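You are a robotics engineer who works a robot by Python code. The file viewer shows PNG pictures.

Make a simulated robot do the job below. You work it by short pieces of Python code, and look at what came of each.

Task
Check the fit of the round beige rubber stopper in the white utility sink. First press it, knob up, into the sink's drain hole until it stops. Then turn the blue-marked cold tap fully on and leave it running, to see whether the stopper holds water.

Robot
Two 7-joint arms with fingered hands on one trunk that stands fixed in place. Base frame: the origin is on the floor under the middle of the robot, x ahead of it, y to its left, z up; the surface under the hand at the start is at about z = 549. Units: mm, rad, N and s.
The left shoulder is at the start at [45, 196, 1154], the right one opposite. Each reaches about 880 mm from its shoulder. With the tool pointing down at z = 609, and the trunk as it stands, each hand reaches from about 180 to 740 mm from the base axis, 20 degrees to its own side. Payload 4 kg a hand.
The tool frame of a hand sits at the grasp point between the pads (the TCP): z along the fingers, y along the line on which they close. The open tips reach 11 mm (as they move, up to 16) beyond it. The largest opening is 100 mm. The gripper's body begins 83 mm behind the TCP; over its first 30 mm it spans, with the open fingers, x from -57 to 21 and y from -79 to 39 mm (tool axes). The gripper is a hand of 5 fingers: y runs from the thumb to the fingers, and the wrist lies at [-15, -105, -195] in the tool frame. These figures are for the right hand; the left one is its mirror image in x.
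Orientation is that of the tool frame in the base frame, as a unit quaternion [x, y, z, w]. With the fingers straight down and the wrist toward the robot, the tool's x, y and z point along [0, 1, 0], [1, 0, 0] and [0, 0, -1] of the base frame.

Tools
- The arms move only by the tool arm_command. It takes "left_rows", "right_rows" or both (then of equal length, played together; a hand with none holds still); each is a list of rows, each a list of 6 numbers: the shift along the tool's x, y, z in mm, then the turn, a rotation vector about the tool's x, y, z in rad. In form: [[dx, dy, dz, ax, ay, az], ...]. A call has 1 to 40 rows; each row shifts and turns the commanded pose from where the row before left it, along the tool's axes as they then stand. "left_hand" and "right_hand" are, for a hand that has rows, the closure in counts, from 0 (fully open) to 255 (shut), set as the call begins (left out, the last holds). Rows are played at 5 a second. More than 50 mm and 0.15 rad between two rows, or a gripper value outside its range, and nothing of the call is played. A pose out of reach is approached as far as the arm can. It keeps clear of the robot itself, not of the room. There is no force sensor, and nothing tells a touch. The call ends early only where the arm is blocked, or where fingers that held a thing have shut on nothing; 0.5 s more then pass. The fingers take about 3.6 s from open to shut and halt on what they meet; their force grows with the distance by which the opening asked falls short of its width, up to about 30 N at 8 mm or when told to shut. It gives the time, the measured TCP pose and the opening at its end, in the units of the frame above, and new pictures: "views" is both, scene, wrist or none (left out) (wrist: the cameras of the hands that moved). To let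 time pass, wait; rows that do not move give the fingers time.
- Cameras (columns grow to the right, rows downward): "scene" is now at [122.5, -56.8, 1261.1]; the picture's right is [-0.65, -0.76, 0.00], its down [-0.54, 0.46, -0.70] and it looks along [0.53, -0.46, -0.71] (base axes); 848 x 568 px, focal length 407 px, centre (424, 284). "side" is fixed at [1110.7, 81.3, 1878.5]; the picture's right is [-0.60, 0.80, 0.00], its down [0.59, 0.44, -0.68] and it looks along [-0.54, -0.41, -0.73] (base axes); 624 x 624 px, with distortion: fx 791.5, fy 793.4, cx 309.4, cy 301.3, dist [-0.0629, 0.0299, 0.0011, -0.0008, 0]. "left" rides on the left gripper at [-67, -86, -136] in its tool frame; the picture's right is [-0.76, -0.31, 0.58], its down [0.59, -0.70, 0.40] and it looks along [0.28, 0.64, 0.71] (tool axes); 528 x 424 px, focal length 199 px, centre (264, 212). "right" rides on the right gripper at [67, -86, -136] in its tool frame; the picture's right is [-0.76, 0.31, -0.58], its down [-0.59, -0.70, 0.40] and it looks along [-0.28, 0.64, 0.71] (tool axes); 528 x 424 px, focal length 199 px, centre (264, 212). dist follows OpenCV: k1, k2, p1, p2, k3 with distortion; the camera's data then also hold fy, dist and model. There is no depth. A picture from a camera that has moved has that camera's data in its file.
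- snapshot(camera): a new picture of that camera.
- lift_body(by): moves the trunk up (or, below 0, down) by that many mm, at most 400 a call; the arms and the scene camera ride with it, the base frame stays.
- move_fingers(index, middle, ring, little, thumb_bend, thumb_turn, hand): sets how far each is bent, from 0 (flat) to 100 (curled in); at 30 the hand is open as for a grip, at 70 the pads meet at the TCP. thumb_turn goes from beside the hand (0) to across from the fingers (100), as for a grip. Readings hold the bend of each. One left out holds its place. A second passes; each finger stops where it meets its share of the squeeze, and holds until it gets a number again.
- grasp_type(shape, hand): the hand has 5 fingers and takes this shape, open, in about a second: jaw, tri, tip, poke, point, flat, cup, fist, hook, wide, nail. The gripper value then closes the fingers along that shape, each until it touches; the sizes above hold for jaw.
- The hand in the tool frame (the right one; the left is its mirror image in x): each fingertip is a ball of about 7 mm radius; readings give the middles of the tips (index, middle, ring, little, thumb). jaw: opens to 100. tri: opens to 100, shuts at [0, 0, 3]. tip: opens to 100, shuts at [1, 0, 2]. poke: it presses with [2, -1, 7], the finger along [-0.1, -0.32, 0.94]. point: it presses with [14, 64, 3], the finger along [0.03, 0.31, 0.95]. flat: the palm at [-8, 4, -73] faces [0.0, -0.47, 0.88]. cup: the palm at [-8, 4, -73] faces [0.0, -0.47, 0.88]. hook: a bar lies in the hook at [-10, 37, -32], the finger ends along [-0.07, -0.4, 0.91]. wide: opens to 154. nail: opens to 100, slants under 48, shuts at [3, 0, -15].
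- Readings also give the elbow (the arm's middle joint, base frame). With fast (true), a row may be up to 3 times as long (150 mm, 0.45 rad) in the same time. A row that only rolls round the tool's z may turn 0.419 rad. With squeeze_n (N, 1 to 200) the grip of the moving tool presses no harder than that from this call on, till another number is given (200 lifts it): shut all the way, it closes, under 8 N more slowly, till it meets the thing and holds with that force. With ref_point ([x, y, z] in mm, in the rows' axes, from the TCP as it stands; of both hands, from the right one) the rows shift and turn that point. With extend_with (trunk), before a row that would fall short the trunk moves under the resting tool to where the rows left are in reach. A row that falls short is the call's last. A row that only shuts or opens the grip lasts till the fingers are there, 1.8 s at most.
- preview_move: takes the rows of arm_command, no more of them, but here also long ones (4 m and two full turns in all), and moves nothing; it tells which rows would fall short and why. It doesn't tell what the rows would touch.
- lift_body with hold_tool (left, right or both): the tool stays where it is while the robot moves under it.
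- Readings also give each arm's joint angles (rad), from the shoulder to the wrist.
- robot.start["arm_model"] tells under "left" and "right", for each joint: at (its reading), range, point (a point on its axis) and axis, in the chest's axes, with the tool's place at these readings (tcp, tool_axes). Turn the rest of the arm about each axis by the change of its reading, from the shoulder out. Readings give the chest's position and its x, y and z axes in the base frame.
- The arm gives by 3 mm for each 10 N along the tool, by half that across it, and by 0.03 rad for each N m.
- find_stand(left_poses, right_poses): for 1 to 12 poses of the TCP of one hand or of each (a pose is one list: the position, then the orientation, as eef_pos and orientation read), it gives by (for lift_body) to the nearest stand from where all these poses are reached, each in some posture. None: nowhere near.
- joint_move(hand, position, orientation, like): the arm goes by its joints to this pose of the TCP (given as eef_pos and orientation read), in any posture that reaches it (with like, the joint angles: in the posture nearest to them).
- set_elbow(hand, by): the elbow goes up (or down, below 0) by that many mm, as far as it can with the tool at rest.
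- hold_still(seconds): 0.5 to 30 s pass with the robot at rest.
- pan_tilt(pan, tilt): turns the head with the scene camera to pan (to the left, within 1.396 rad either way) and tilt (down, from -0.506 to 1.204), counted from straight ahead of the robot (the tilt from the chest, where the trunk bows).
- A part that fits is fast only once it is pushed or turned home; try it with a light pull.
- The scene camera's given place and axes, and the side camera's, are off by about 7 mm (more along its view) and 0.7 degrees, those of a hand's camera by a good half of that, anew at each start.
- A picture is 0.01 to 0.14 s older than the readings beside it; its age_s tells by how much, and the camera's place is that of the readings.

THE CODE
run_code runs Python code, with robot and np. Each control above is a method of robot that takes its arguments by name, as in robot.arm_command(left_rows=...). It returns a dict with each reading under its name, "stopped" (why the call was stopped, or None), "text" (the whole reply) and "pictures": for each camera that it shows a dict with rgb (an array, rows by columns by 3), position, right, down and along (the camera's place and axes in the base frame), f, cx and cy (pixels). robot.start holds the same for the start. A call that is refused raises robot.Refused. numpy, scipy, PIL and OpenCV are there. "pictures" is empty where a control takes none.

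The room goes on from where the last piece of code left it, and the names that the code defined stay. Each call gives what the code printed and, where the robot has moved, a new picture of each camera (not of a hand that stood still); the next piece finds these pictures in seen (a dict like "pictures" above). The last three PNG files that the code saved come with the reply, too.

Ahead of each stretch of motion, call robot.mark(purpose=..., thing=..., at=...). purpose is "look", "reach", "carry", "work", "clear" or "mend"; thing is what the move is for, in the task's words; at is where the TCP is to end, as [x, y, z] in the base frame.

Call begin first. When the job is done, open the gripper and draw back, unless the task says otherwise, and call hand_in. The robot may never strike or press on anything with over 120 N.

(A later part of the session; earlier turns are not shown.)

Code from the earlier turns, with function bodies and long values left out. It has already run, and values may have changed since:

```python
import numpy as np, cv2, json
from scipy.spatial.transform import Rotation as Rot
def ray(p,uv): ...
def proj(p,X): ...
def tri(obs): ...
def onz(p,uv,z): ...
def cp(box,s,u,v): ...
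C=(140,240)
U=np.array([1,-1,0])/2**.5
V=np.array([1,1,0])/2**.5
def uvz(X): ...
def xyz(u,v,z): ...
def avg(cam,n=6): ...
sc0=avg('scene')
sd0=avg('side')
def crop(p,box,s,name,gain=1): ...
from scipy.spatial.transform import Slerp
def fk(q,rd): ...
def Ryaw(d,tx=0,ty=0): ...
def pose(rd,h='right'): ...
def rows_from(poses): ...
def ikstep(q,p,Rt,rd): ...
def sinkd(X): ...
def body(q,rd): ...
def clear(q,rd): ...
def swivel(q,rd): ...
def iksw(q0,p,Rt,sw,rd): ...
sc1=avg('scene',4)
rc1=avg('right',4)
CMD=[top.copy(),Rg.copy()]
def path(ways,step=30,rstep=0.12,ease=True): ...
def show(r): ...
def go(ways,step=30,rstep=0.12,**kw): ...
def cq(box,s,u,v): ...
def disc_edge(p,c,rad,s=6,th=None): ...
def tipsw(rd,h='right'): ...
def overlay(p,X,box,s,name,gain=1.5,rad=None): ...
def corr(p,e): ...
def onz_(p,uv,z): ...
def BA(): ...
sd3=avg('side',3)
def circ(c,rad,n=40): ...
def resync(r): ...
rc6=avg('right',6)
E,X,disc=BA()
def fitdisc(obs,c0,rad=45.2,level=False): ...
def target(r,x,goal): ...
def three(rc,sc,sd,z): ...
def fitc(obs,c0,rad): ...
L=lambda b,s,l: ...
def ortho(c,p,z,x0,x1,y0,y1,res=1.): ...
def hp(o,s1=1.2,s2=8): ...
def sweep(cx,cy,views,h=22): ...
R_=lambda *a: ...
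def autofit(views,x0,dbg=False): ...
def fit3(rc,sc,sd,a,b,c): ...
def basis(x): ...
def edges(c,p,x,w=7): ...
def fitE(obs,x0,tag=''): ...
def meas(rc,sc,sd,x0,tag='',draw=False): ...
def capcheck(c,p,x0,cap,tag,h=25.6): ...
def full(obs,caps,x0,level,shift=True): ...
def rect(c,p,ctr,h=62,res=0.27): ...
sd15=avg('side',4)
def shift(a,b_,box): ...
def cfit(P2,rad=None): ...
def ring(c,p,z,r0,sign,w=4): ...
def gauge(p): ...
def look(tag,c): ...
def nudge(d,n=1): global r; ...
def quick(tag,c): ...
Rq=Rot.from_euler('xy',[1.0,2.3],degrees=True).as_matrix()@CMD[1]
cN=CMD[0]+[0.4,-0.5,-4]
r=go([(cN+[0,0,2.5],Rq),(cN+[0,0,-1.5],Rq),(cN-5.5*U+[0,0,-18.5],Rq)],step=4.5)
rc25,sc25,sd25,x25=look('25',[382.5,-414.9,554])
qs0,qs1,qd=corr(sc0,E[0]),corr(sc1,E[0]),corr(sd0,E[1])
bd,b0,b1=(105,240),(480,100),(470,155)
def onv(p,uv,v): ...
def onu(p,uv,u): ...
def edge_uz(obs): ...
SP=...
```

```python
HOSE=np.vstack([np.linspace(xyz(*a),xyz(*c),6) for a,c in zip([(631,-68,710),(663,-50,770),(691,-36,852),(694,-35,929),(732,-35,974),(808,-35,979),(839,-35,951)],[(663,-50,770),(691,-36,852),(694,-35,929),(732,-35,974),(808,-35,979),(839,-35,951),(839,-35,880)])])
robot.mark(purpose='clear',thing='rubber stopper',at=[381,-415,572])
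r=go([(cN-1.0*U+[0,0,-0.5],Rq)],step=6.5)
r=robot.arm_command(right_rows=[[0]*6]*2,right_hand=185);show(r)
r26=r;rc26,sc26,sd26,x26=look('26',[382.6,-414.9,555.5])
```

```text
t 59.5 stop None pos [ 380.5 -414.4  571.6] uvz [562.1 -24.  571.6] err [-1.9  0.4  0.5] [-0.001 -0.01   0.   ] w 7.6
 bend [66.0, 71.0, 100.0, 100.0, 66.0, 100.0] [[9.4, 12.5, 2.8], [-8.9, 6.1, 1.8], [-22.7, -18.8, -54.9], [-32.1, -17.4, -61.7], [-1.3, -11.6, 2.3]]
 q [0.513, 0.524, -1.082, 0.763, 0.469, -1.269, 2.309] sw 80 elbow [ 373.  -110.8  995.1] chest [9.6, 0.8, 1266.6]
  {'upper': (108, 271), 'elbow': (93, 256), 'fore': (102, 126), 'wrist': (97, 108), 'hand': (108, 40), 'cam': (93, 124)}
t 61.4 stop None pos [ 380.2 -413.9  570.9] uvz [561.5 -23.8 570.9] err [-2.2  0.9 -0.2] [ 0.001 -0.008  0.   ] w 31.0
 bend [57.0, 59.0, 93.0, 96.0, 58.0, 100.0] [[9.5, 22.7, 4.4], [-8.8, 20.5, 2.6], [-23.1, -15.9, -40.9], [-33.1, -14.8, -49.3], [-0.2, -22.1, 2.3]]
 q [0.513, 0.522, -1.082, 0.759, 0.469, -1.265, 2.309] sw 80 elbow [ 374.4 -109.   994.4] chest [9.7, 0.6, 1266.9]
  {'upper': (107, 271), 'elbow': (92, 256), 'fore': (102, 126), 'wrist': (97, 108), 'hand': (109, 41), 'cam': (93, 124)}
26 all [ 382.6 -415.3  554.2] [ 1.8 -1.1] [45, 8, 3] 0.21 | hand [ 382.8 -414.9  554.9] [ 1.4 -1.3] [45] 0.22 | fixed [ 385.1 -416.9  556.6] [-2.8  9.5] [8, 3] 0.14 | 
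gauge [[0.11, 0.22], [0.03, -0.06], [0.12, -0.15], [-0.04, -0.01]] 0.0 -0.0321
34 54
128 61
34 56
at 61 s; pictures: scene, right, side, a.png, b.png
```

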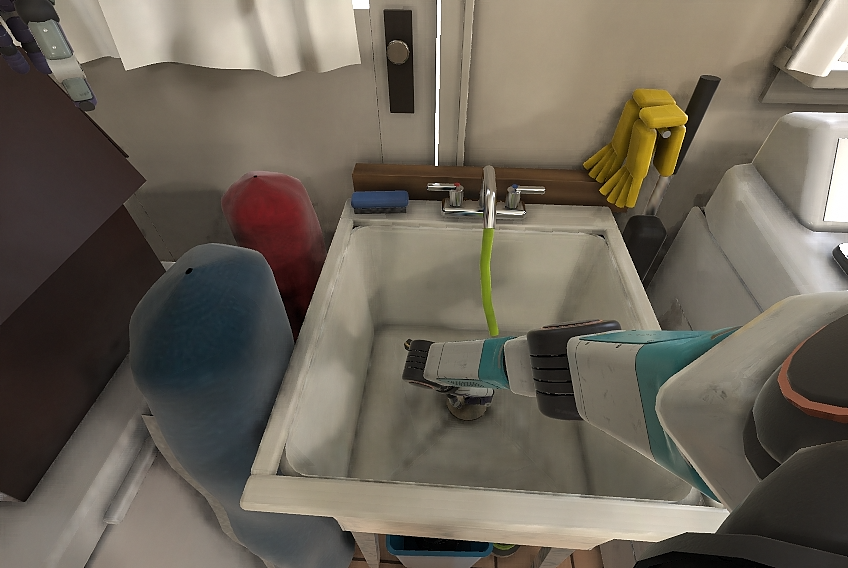

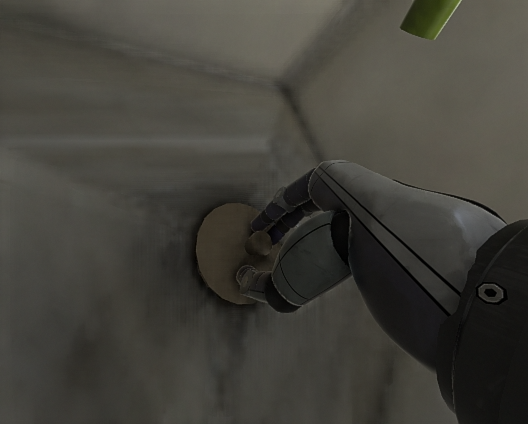

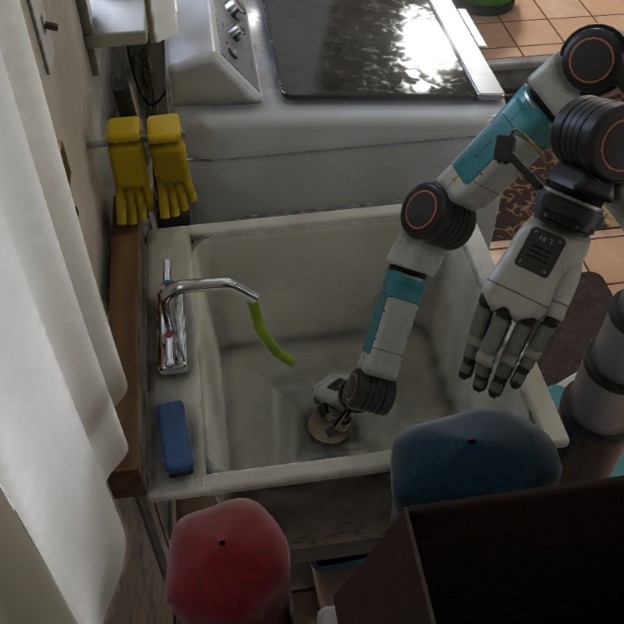

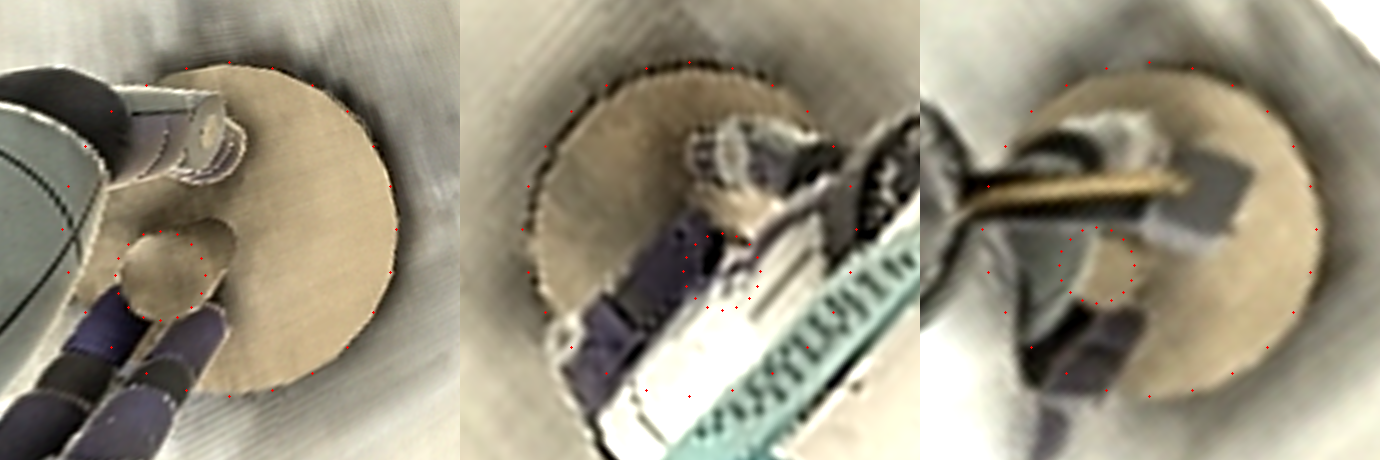

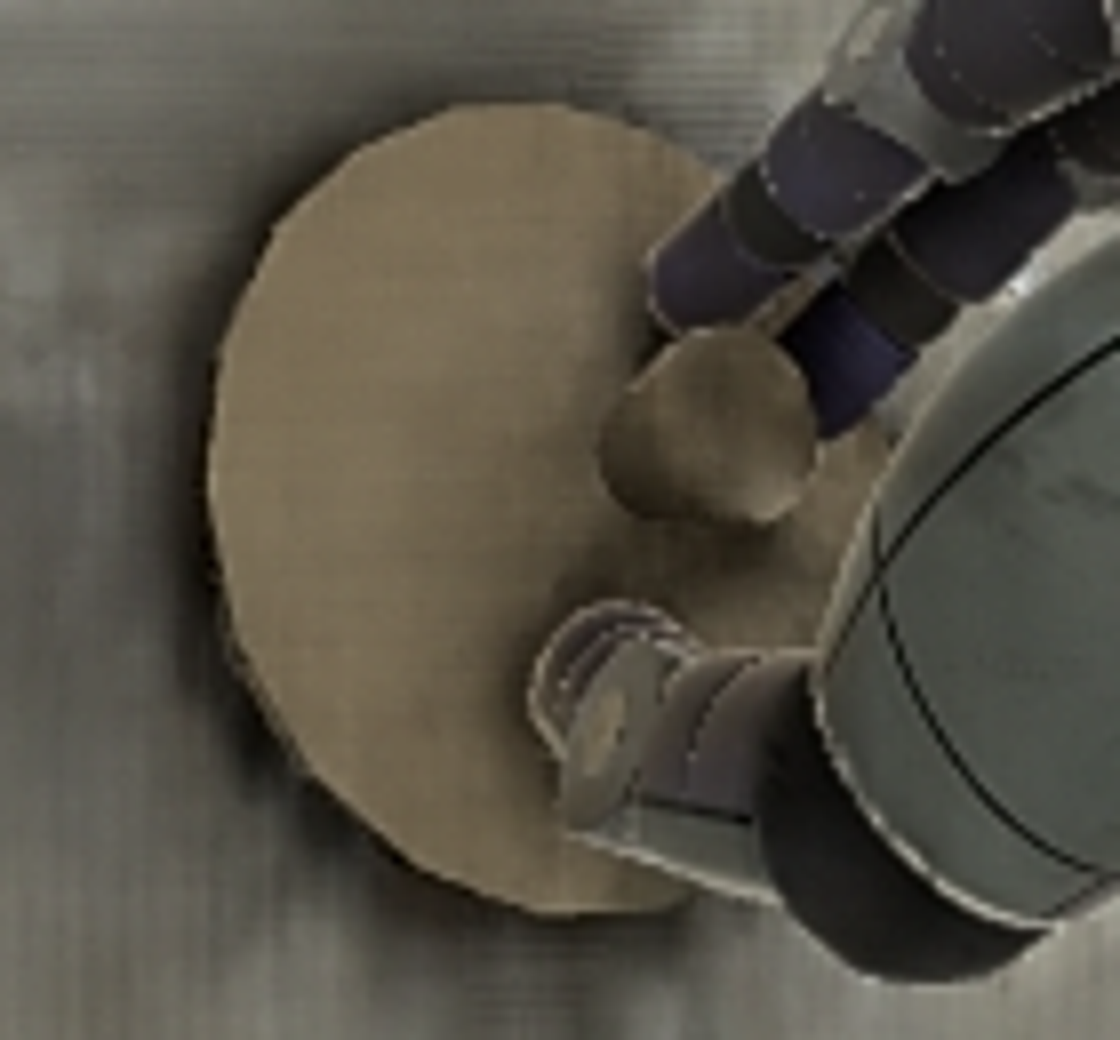

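```python
from scipy.interpolate import PchipInterpolator
def spline(keys,step=32,first=(8,16,24),last=(20,10)):
    Pk=np.array([CMD[0]]+[np.array(k[0],float) for k in keys]);Rk=Rot.from_matrix([CMD[1]]+[k[1] for k in keys])
    s=np.r_[0,np.cumsum(np.linalg.norm(np.diff(Pk,axis=0),axis=1))];f=PchipInterpolator(s,np.c_[Pk@U,Pk@V,Pk[:,2]]);sl=Slerp(s,Rk)
    mid=s[-1]-sum(first)-sum(last);n=int(np.ceil(mid/step));ss=np.minimum(np.r_[0,np.cumsum([*first,*[mid/n]*n,*last])],s[-1])
    return [(xyz(*f(t)),sl(t).as_matrix()) for t in ss]
Rtap=Ryaw(-42)
keys=[(CMD[0]+[0,0,26],Rq),(xyz(530,-35,670),Ryaw(-103)),(xyz(510,-75,790),Ryaw(-92)),(xyz(550,-135,900),Ryaw(-70)),(xyz(660,-160,965),Ryaw(-48)),(xyz(770,-148,978),Rtap),(xyz(820,-143,962),Rtap)]
ps=spline(keys);print(len(ps));q=r26['right_joint angles']
for i,(p,Rm) in enumerate(ps[1:]):
    q=ikstep(q,p,Rm,r26);cl=clear(q,r26)
    hp_=p+np.array([[9,39,4],[-8,39,4],[0,-39,3],[14,40,-40],[10,25,-75],[0,-55,-40],[5,-55,-80]])@Rm.T
    if i%2==0 or i==len(ps)-2: print(i,uvz(p),q.round(2),'elb',uvz(fk(q,r26)[0][3]),min(v[0] for v in cl.values()),min(v[1] for v in cl.values()),round(np.linalg.norm(hp_[:,None]-HOSE[None],axis=2).min()-22))
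print(robot.preview_move(right_rows=rows_from(ps))['text'])
```

```text
25
0 [563.7 -22.9 579.3] [ 0.52  0.53 -1.08  0.78  0.48 -1.29  2.3 ] elb [ 377.2 -112.3 1000.2] 91 35 54
2 [558.6 -24.2 617.4] [ 0.48  0.67 -1.07  1.08  0.47 -1.42  2.38] elb [ 390.9 -156.  1014.9] 96 21 35
4 [529.5 -35.4 672. ] [ 0.39  0.84 -1.07  1.49  0.43 -1.58  2.54] elb [ 399.3 -214.4 1039.8] 105 54 47
6 [516.3 -52.1 730. ] [ 0.36  1.01 -1.06  1.78  0.46 -1.66  2.54] elb [ 411.4 -255.6 1077.3] 96 89 64
8 [510.  -73.8 787.2] [ 0.34  1.18 -1.04  2.01  0.49 -1.68  2.51] elb [ 420.3 -291.2 1124.7] 116 124 95
10 [ 520.2 -102.7  842.6] [ 0.33  1.41 -1.02  2.18  0.51 -1.57  2.41] elb [ 422.7 -327.2 1195.5] 116 135 121
12 [ 544.7 -131.3  892.2] [ 0.33  1.66 -1.02  2.26  0.54 -1.34  2.27] elb [ 412.  -350.9 1276.2] 116 130 126
14 [ 583.5 -148.2  930.8] [ 0.34  1.83 -1.01  2.22  0.59 -1.07  2.07] elb [ 395.  -359.4 1332.7] 133 124 114
16 [ 641.8 -159.2  960.1] [ 0.34  1.9  -0.95  2.05  0.72 -0.8   1.76] elb [ 387.2 -359.2 1356.5] 152 113 100
18 [ 700.5 -157.1  972.2] [ 0.28  1.84 -0.81  1.83  0.91 -0.7   1.43] elb [ 399.3 -353.2 1339.4] 147 99 92
20 [ 762.3 -148.9  977.9] [ 0.26  1.65 -0.6   1.57  1.08 -0.77  1.03] elb [ 417.1 -344.8 1283.7] 141 91 81
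22 [ 810.6 -143.9  966.4] [ 0.4   1.4  -0.48  1.32  1.03 -0.91  0.73] elb [ 432.4 -319.  1209.5] 129 83 77
23 [ 820. -143.  962.] [ 0.44  1.35 -0.47  1.26  1.01 -0.92  0.68] elb [ 436.  -309.9 1197.2] 125 82 77
every row is in reach
right fingertips at the last pose, as now bent (base frame): [[497.0, -689.0, 958.0], [483.0, -701.0, 959.0], [446.0, -686.0, 1002.0], [440.0, -695.0, 1010.0], [456.0, -665.0, 959.0]]
at 61 s; pictures: scene, side
```

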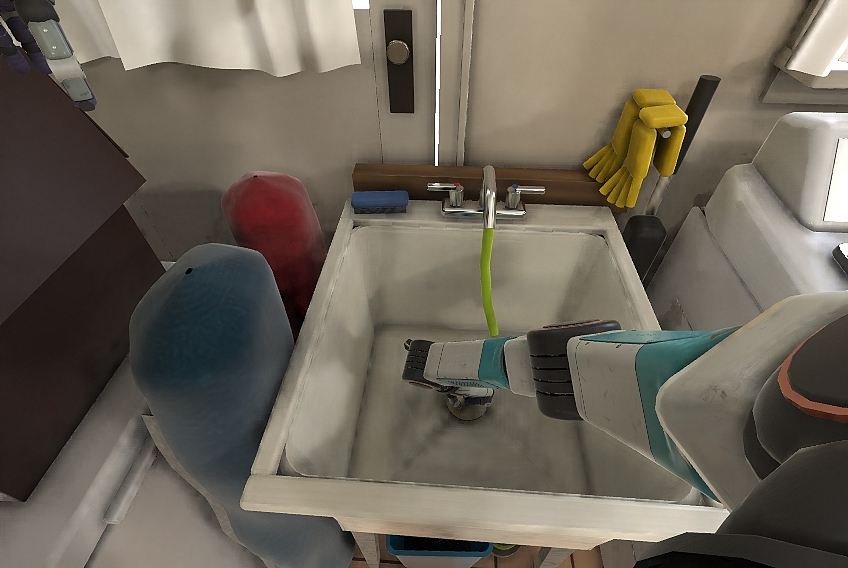

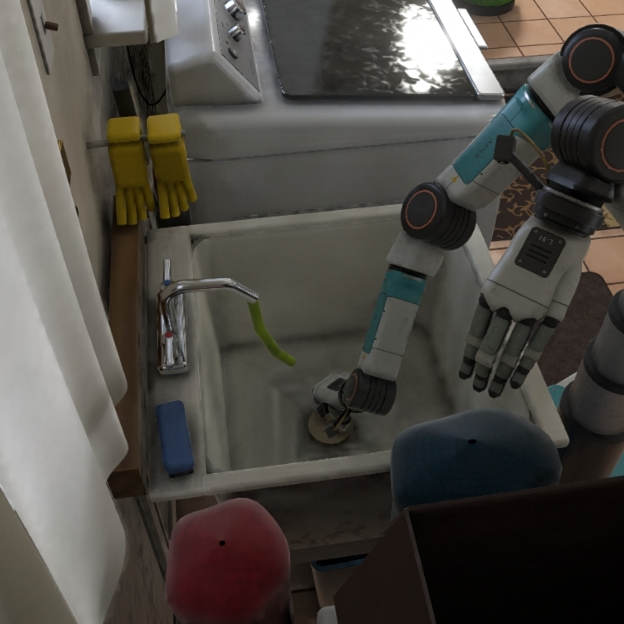

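```python
robot.mark(purpose='clear',thing='rubber stopper',at=ps[6][0].round().tolist())
PS=ps
r=robot.arm_command(right_rows=rows_from(PS[:7]),right_hand=100);CMD[0],CMD[1]=PS[6];show(r)
r27=r;rc27,sc27,sd27,x27=look('27',[382.6,-414.9,555.5])
u=proj(corr(rc27,E[2]),[382.6,-414.9,555.5]).astype(int);bx=(max(0,u[0]-70),u[1]-60,u[0]+70,u[1]+60);print(bx);crop(rc27,bx,8,'b.png',2)
```

```text
t 63.1 stop None pos [ 336.8 -399.3  699.8] uvz [520.5 -44.2 699.8] err [-2.4  0.4 -0.9] [-0.001 -0.008 -0.003] w 58.1
 bend [46.0, 46.0, 94.0, 96.0, 47.0, 100.0] [[8.3, 37.8, 3.8], [-9.1, 37.3, 4.4], [-23.8, -16.9, -40.8], [-33.0, -15.4, -49.4], [0.3, -37.3, 3.0]]
 q [0.368, 0.932, -1.066, 1.658, 0.438, -1.627, 2.559] sw 86 elbow [ 404.  -237.5 1058.5] chest [9.9, 0.4, 1266.9]
  {'upper': (145, 311), 'elbow': (130, 296), 'fore': (115, 195), 'wrist': (92, 178), 'hand': (118, 75), 'cam': (127, 155)}
27 all [ 383.8 -415.5  556.4] [2.7 1.3] [96, 70, 96] 0.18 | hand [ 383.8 -415.8  557.2] [ 1.8 -0. ] [96] 0.1 | fixed [ 383.7 -415.1  556.3] [3.2 0.5] [70, 96] 0.14 | 
gauge [[0.13, 0.27], [-0.02, -0.01], [-0.03, -0.04], [-0.02, -0.0]] 0.0001 -0.0323
71 72
128 61
34 56
(np.int64(101), np.int64(194), np.int64(241), np.int64(314))
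at 67 s; pictures: scene, right, side, a.png, b.png
```

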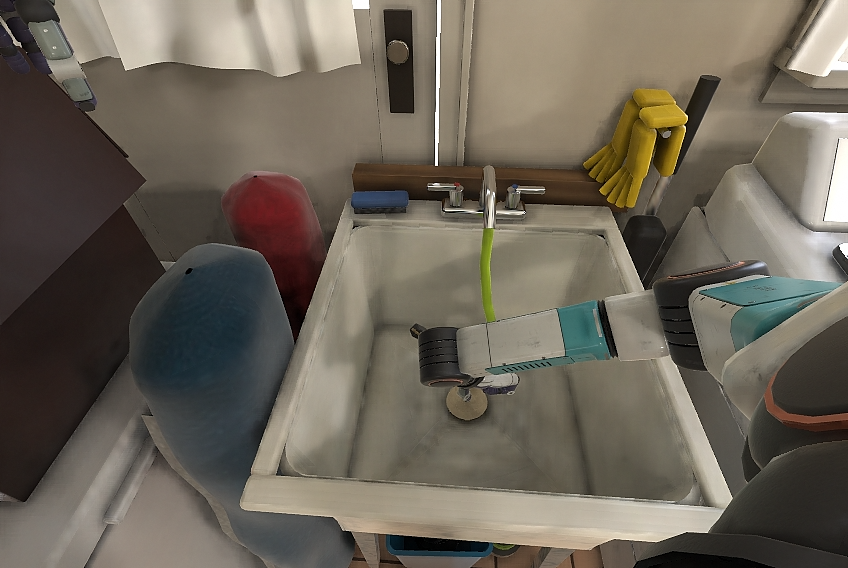

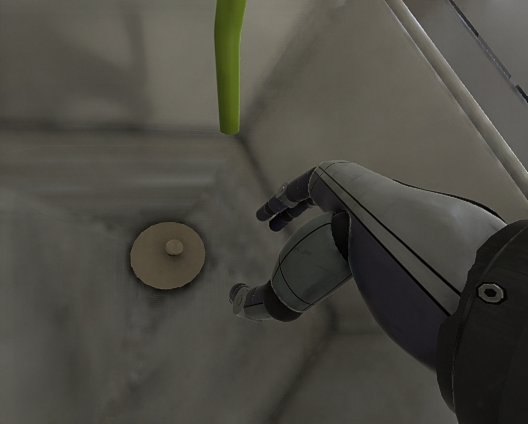

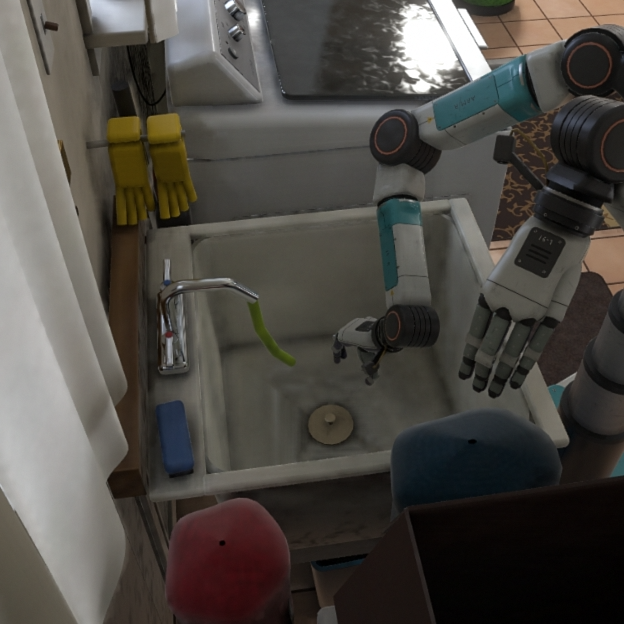

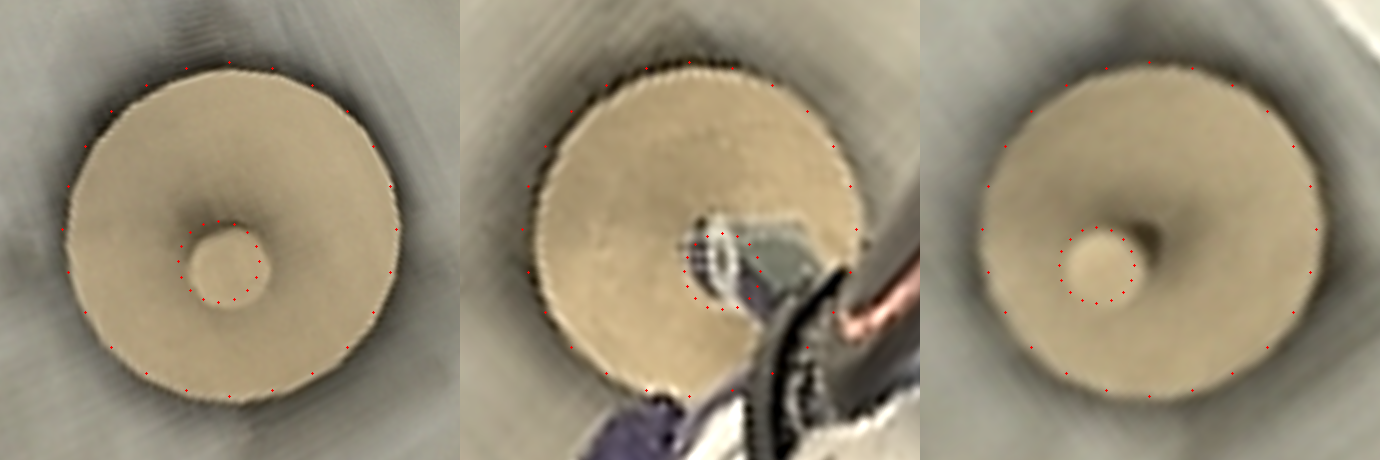

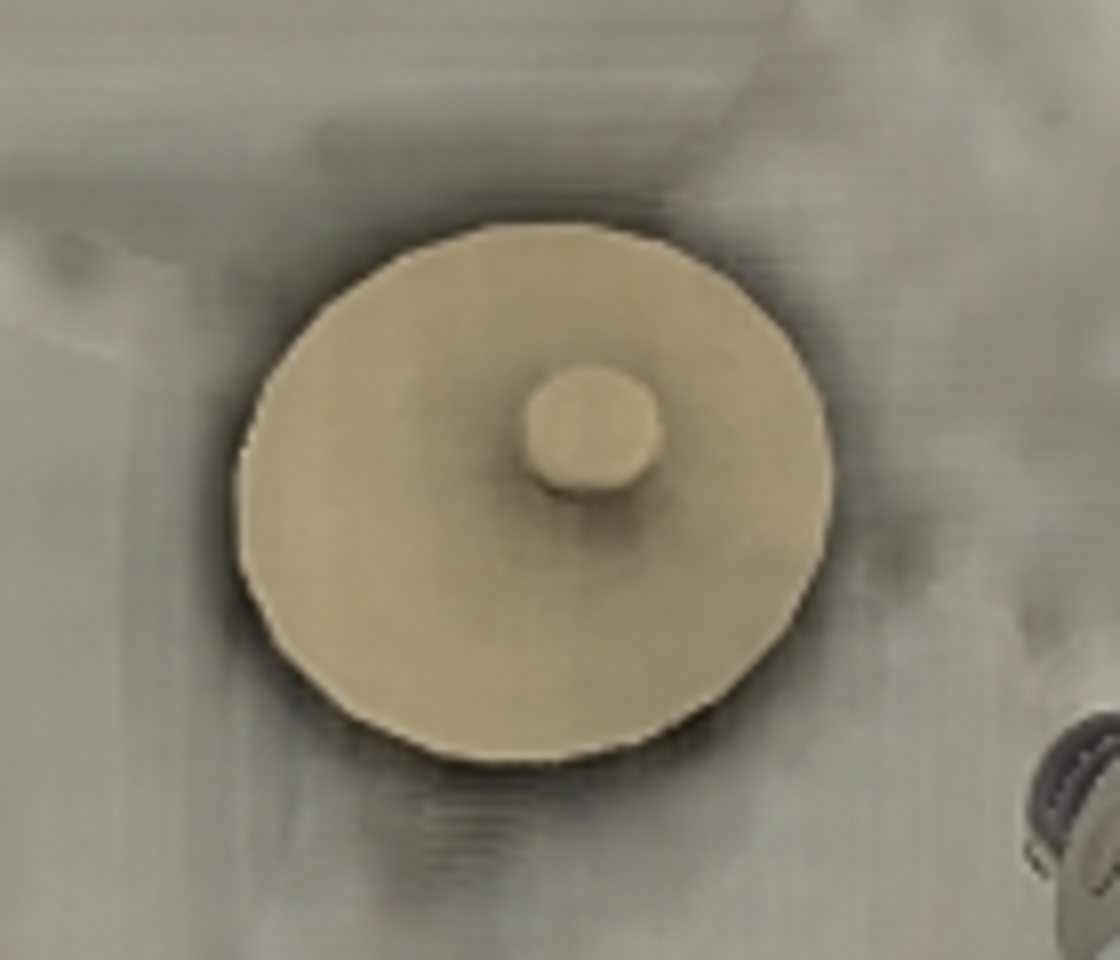

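```python
for i in range(4):
    s=robot.snapshot(camera='right');p=s['pictures']['right'];x=np.array([383.5,-415.3,556,0,0.])
    fitE([('right',p,edges('right',p,x))],x,str(s.get('clock')));print(shift(rc27,p,(160,234,190,262)),p['position'])
sdx=avg('side',3);scx=avg('scene',3)
print('hose',shift(sd0,sdx,(245,310,300,370)),'stopper',shift(sd27,sdx,(303,400,360,450)))
x27=meas(p,scx,sdx,[383.5,-415.3,556,0,0],'now')
capcheck('right',rc27,x27,cq(bx[:2],8,593,428),'cap')
```

```text
None [ 383.9 -415.9  557. ] [1.4 0.5] [96] 0.13 | [-0.36  0.43] [ 416.6 -327.   835.5]
None [ 383.9 -415.6  557.8] [0.7 0.2] [96] 0.16 | [-0.37  0.41] [ 416.6 -327.   835.5]
None [ 383.8 -415.6  557.3] [0.4 0.7] [96] 0.16 | [-0.39  0.44] [ 416.6 -327.   835.5]
None [ 383.9 -415.8  557. ] [2.  0.4] [96] 0.15 | [-0.14  0.13] [ 416.6 -327.   835.5]
hose [-0.28 -0.55] stopper [ 0.01 -0.03]
now all [ 384.  -415.5  556.4] [3.  1.2] [96, 77, 95] 0.22 | hand [ 383.9 -415.8  557. ] [2.  0.4] [96] 0.15 | fixed [ 383.9 -415.   556.4] [3.3 0.6] [77, 95] 0.14 | 
cap [ 384.  -415.8  557.2] [ 3.  -0.1] 0.14 [0.07 0.04]
at 72 s; pictures: none, as the robot has not moved
```

```python
def green(p,box):
    a=p['rgb'][box[1]:box[3],box[0]:box[2]].astype(float);m=((a[...,1]-a[...,2])/(a[...,1]+a[...,2]+1)>0.3);yy,xx=np.nonzero(m);return round(xx.mean()+box[0],2),round(yy.mean()+box[1],2),m.sum()
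print('side',[green(p,(240,305,300,370)) for p in (sd0,sd3,sd15,sd25,sd27,sdx)])
print(green(rc27,(200,60,260,145)),proj(corr(rc27,E[2]),xyz(631,-68,710)))
fr=[]
for i in range(3):
    p=robot.snapshot(camera='right')['pictures']['right'];fr.append(p);x=np.array([383.5,-415.3,556,0,0.])
    fitE([('right',p,edges('right',p,x))],x,'');print(green(p,(200,60,260,145)),shift(rc27,p,(125,215,212,295)))
```

```text
side [(np.float64(268.08), np.float64(336.46), np.int64(676)), (np.float64(267.93), np.float64(336.27), np.int64(677)), (np.float64(267.93), np.float64(336.21), np.int64(670)), (np.float64(267.92), np.float64(336.15), np.int64(665)), (np.float64(268.0), np.float64(336.31), np.int64(671)), (np.float64(268.0), np.float64(336.3), np.int64(670))]
(np.float64(228.07), np.float64(94.82), np.int64(1519)) [230.19719099 132.76611486]
 [ 383.8 -415.7  557.2] [0.8 0.6] [96] 0.13 | (np.float64(228.13), np.float64(94.79), np.int64(1513)) [-0.06 -0.03]
 [ 384.  -415.7  557.5] [2.1 0.2] [96] 0.14 | (np.float64(228.14), np.float64(94.8), np.int64(1513)) [-0.06 -0.02]
 [ 383.8 -415.9  556.6] [1.2 1.1] [96] 0.14 | (np.float64(228.12), np.float64(94.76), np.int64(1511)) [-0.07 -0.03]
at 72 s; pictures: none, as the robot has not moved
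```

```python
robot.mark(purpose='reach',thing='cold tap',at=xyz(820,-143,927).round().tolist())
ps=spline(keys[2:],first=(12,24));q=r['right_joint angles'];m=1e9
for p,Rm in ps[1:]:
    q=ikstep(q,p,Rm,r);m=min(m,min(min(v) for v in clear(q,r).values()))
print(m,len(ps))
r=robot.arm_command(right_rows=rows_from(ps));CMD[0],CMD[1]=ps[-1];show(r)
r28=r;rc28,sc28,sd28=avg('right',3),avg('scene',3),avg('side',3)
AX=xyz(834.5,-92.3,931)
def lever(a,z=931):
    d=-V*np.cos(np.radians(a))-U*np.sin(np.radians(a));return np.array([AX+d*t+[0,0,z-931] for t in (0,20,40,58)])
print(uvz(tipsw(r)))
def tapviews(rc,sc,sd,a):
    M=np.vstack([lever(a),tipsw(r)[[0,1,4]]])
    overlay(corr(rc,E[2]),M,(150,130,350,330),5,'a.png',1.5);overlay(corr(sc,E[0]),M,(460,130,600,240),8,'b.png',1.2);overlay(corr(sd,E[1]),M,(125,210,255,320),9,'c.png',1.9)
tapviews(rc28,sc28,sd28,0)
```

```text
78 20
t 76.5 stop None pos [ 473.1 -681.2  959.9] uvz [ 816.2 -147.1  959.9] err [-5.6 -0.3 -2.1] [ 0.001 -0.008  0.   ] w 58.1
 bend [46.0, 45.0, 94.0, 96.0, 47.0, 100.0] [[8.3, 37.8, 3.8], [-9.1, 37.3, 4.4], [-23.8, -16.9, -40.8], [-33.0, -15.4, -49.4], [0.3, -37.3, 3.0]]
 q [0.386, 1.377, -0.447, 1.286, 1.019, -0.895, 0.702] sw 88 elbow [ 433.3 -317.3 1200. ] chest [9.0, 0.4, 1266.0]
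  {'upper': (284, 404), 'elbow': (269, 389), 'fore': (255, 168), 'wrist': (247, 150), 'hand': (124, 84), 'cam': (225, 102)}
[[ 853.5 -136.9  956.3]
 [ 854.  -154.3  955.6]
 [ 800.4 -172.1 1000.5]
 [ 802.3 -181.2 1009. ]
 [ 779.  -148.8  956.7]]
at 79 s; pictures: scene, right, side, a.png, b.png, c.png
```

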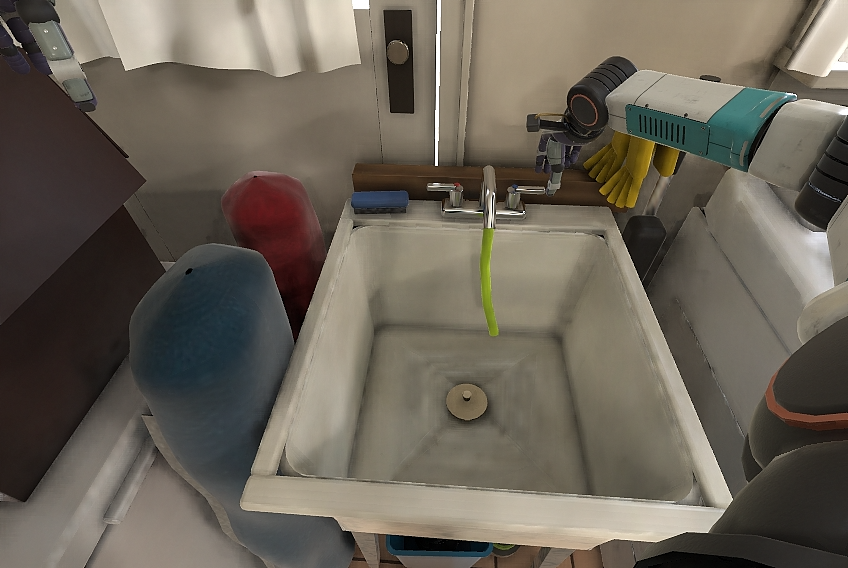

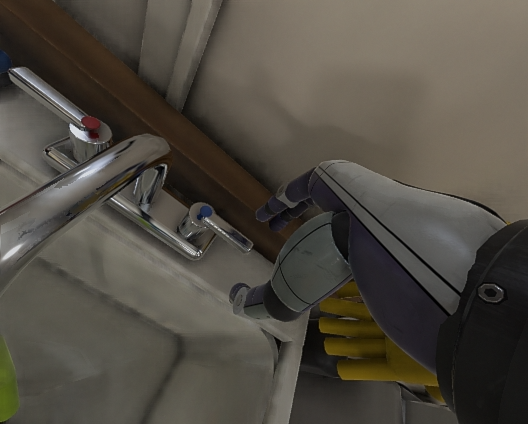

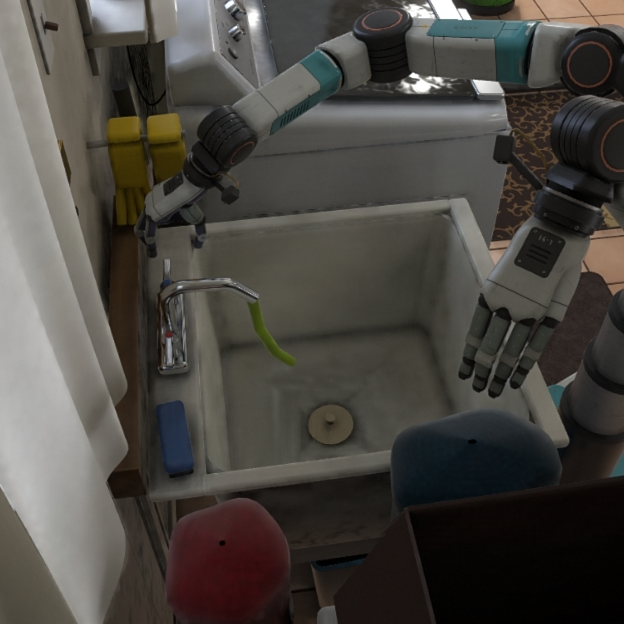

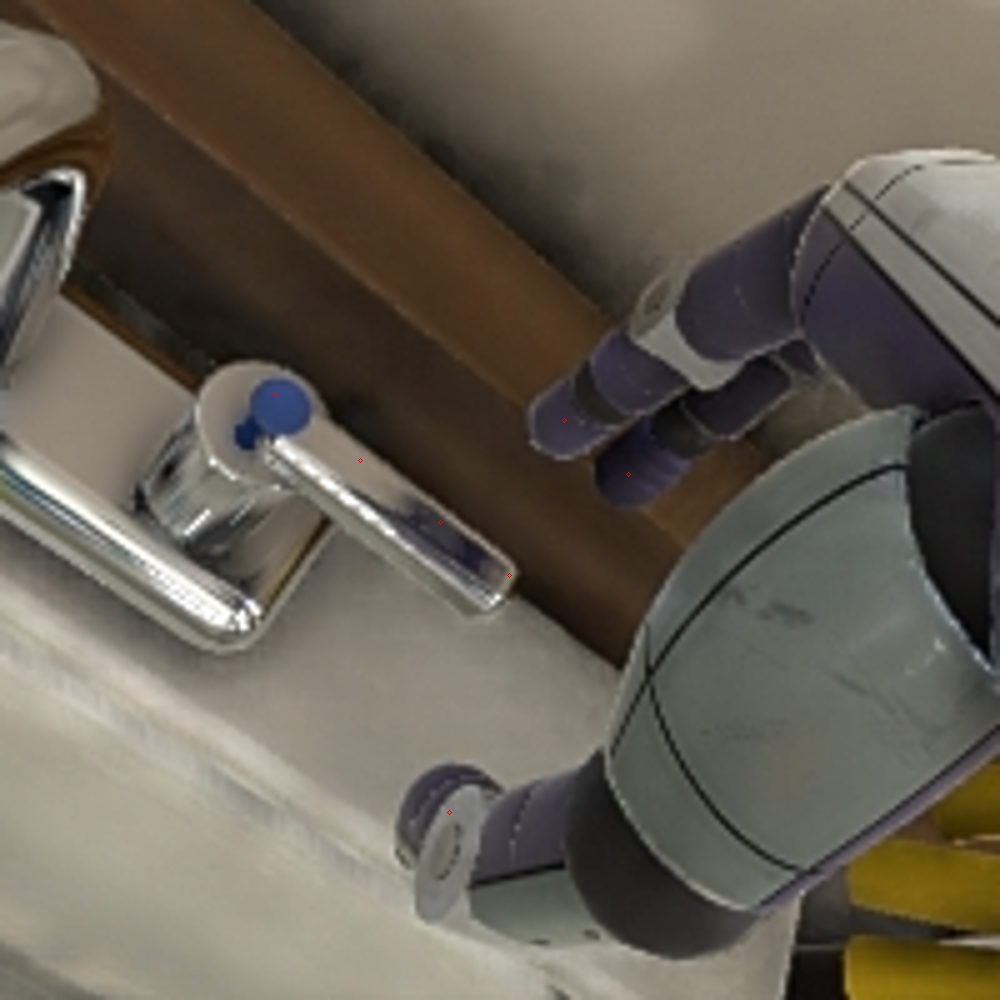

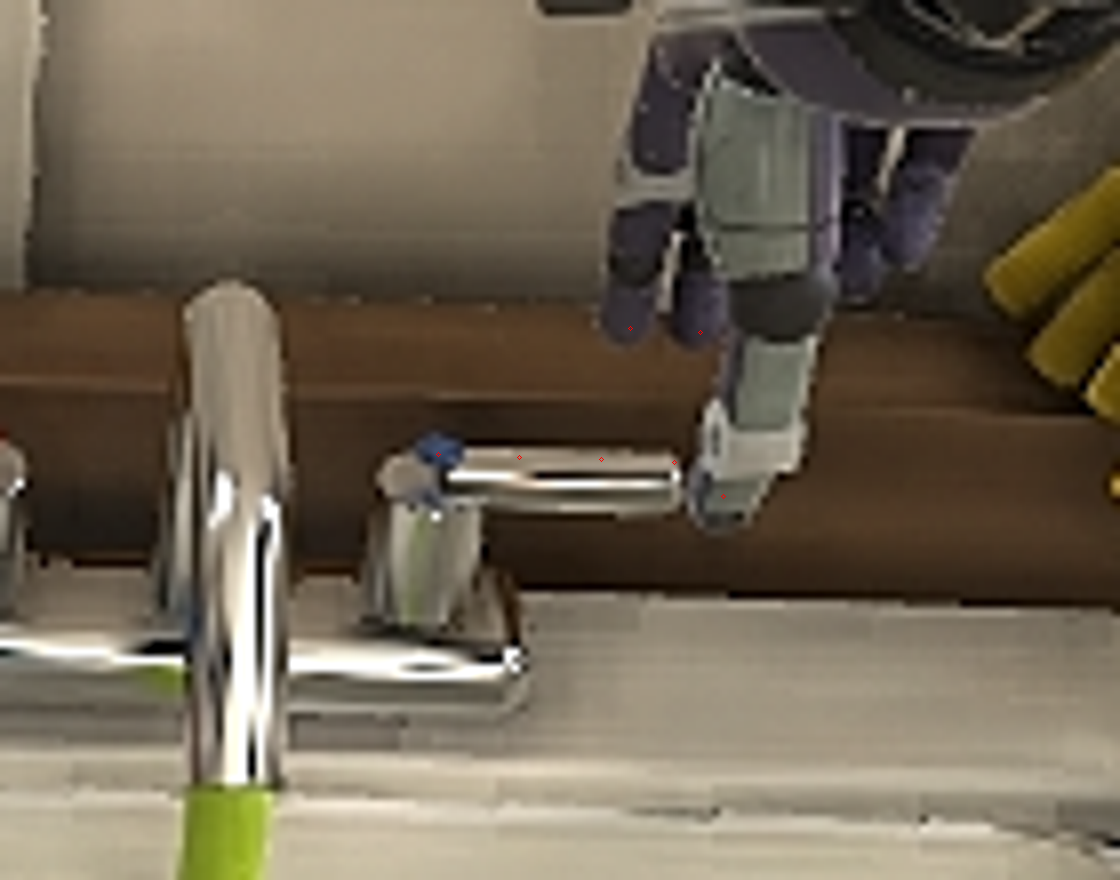

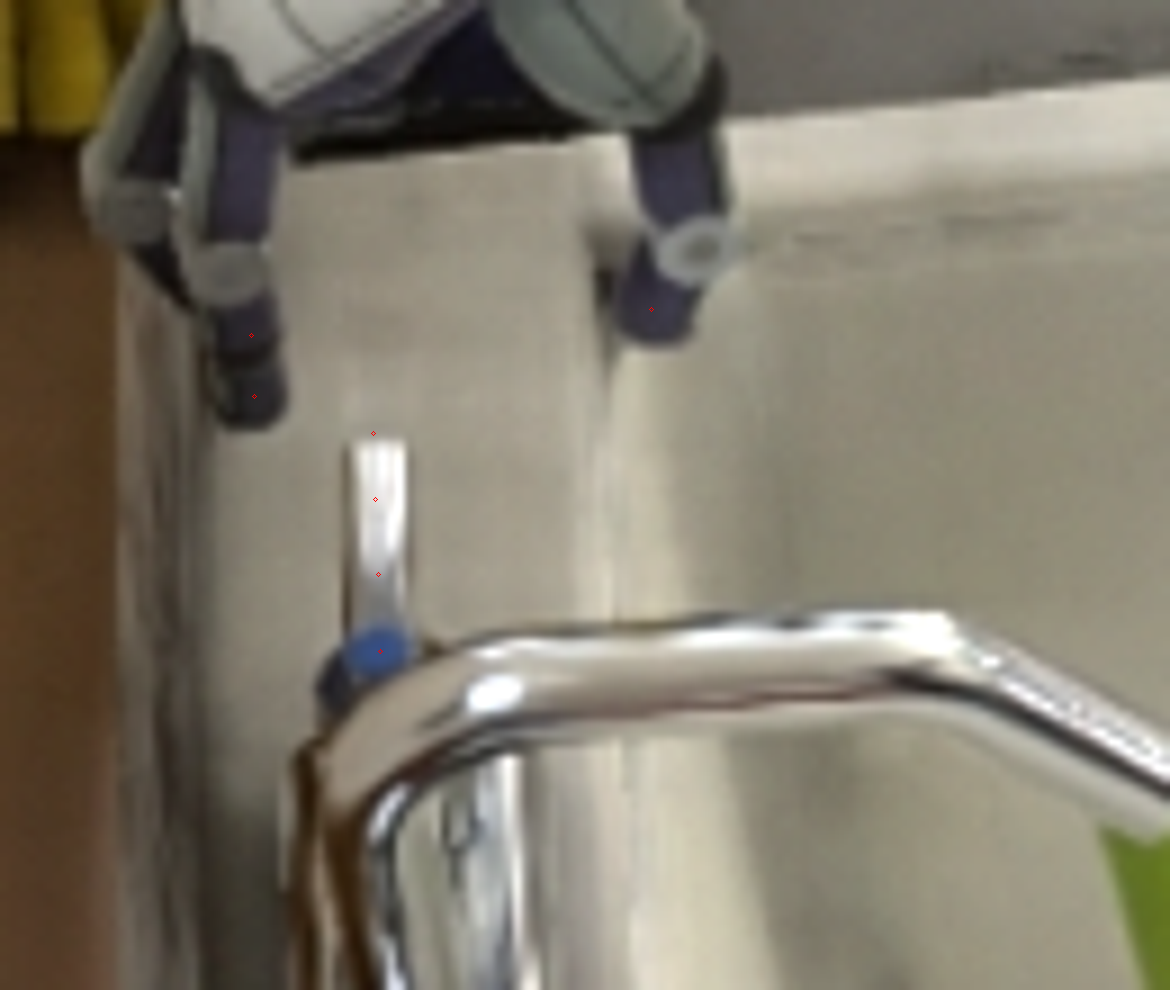

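```python
resync(r28);Rt=CMD[1].copy();IDX=np.array([8.3,37.8,3.8])
def tap(a,rad=42,gap=13,z=921):
    t=np.radians(a);d=-V*np.cos(t)-U*np.sin(t);n=U*np.cos(t)-V*np.sin(t)
    p=AX+rad*d+gap*n;p[2]=z;return p-Rt@IDX
r=go([(tap(0,gap=20,z=938),Rt),(tap(0,gap=19,z=924),Rt),(tap(0,gap=16),Rt)])
robot.mark(purpose='work',thing='cold tap',at=tap(95).round().tolist())
r=go([(tap(3),Rt),(tap(9),Rt)])
r29=r;rc29,sc29,sd29=avg('right',1),avg('scene',1),avg('side',1);print(uvz(tipsw(r)))
tapviews(rc29,sc29,sd29,0)
```

```text
t 84.2 stop None pos [ 473.  -675.8  926.2] uvz [ 812.3 -143.4  926.2] err [0.2 1.4 1.6] [-0.002 -0.001 -0.   ] w 58.1
 bend [46.0, 45.0, 94.0, 96.0, 47.0, 100.0] [[8.3, 37.8, 3.8], [-9.1, 37.3, 4.4], [-23.8, -16.9, -40.8], [-33.0, -15.4, -49.4], [0.3, -37.3, 3.0]]
 q [0.353, 1.337, -0.463, 1.269, 0.97, -0.843, 0.737] sw 89 elbow [ 433.6 -314.5 1183.5] chest [9.1, 0.4, 1266.0]
  {'upper': (269, 395), 'elbow': (254, 380), 'fore': (224, 140), 'wrist': (216, 123), 'hand': (90, 71), 'cam': (194, 70)}
t 85.3 stop None pos [ 465.6 -671.4  927.8] uvz [ 804.  -145.5  927.8] err [0.8 0.  3.2] [-0.002 -0.001 -0.   ] w 61.8
 bend [44.0, 45.0, 94.0, 96.0, 46.0, 100.0] [[9.2, 40.3, 4.3], [-9.1, 37.3, 4.4], [-23.8, -16.9, -40.8], [-33.0, -15.4, -49.4], [0.3, -37.3, 3.0]]
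 q [0.298, 1.381, -0.461, 1.319, 0.979, -0.822, 0.792] sw 93 elbow [ 430.8 -324.1 1199.7] chest [9.3, 0.2, 1266.0]
  {'upper': (281, 408), 'elbow': (266, 393), 'fore': (228, 144), 'wrist': (220, 128), 'hand': (91, 73), 'cam': (197, 74)}
[[ 843.8 -134.2  923.8]
 [ 841.7 -152.6  923.6]
 [ 788.1 -170.4  968.3]
 [ 790.  -179.6  976.9]
 [ 766.7 -147.2  924.5]]
at 86 s; pictures: scene, right, side, a.png, b.png, c.png
```

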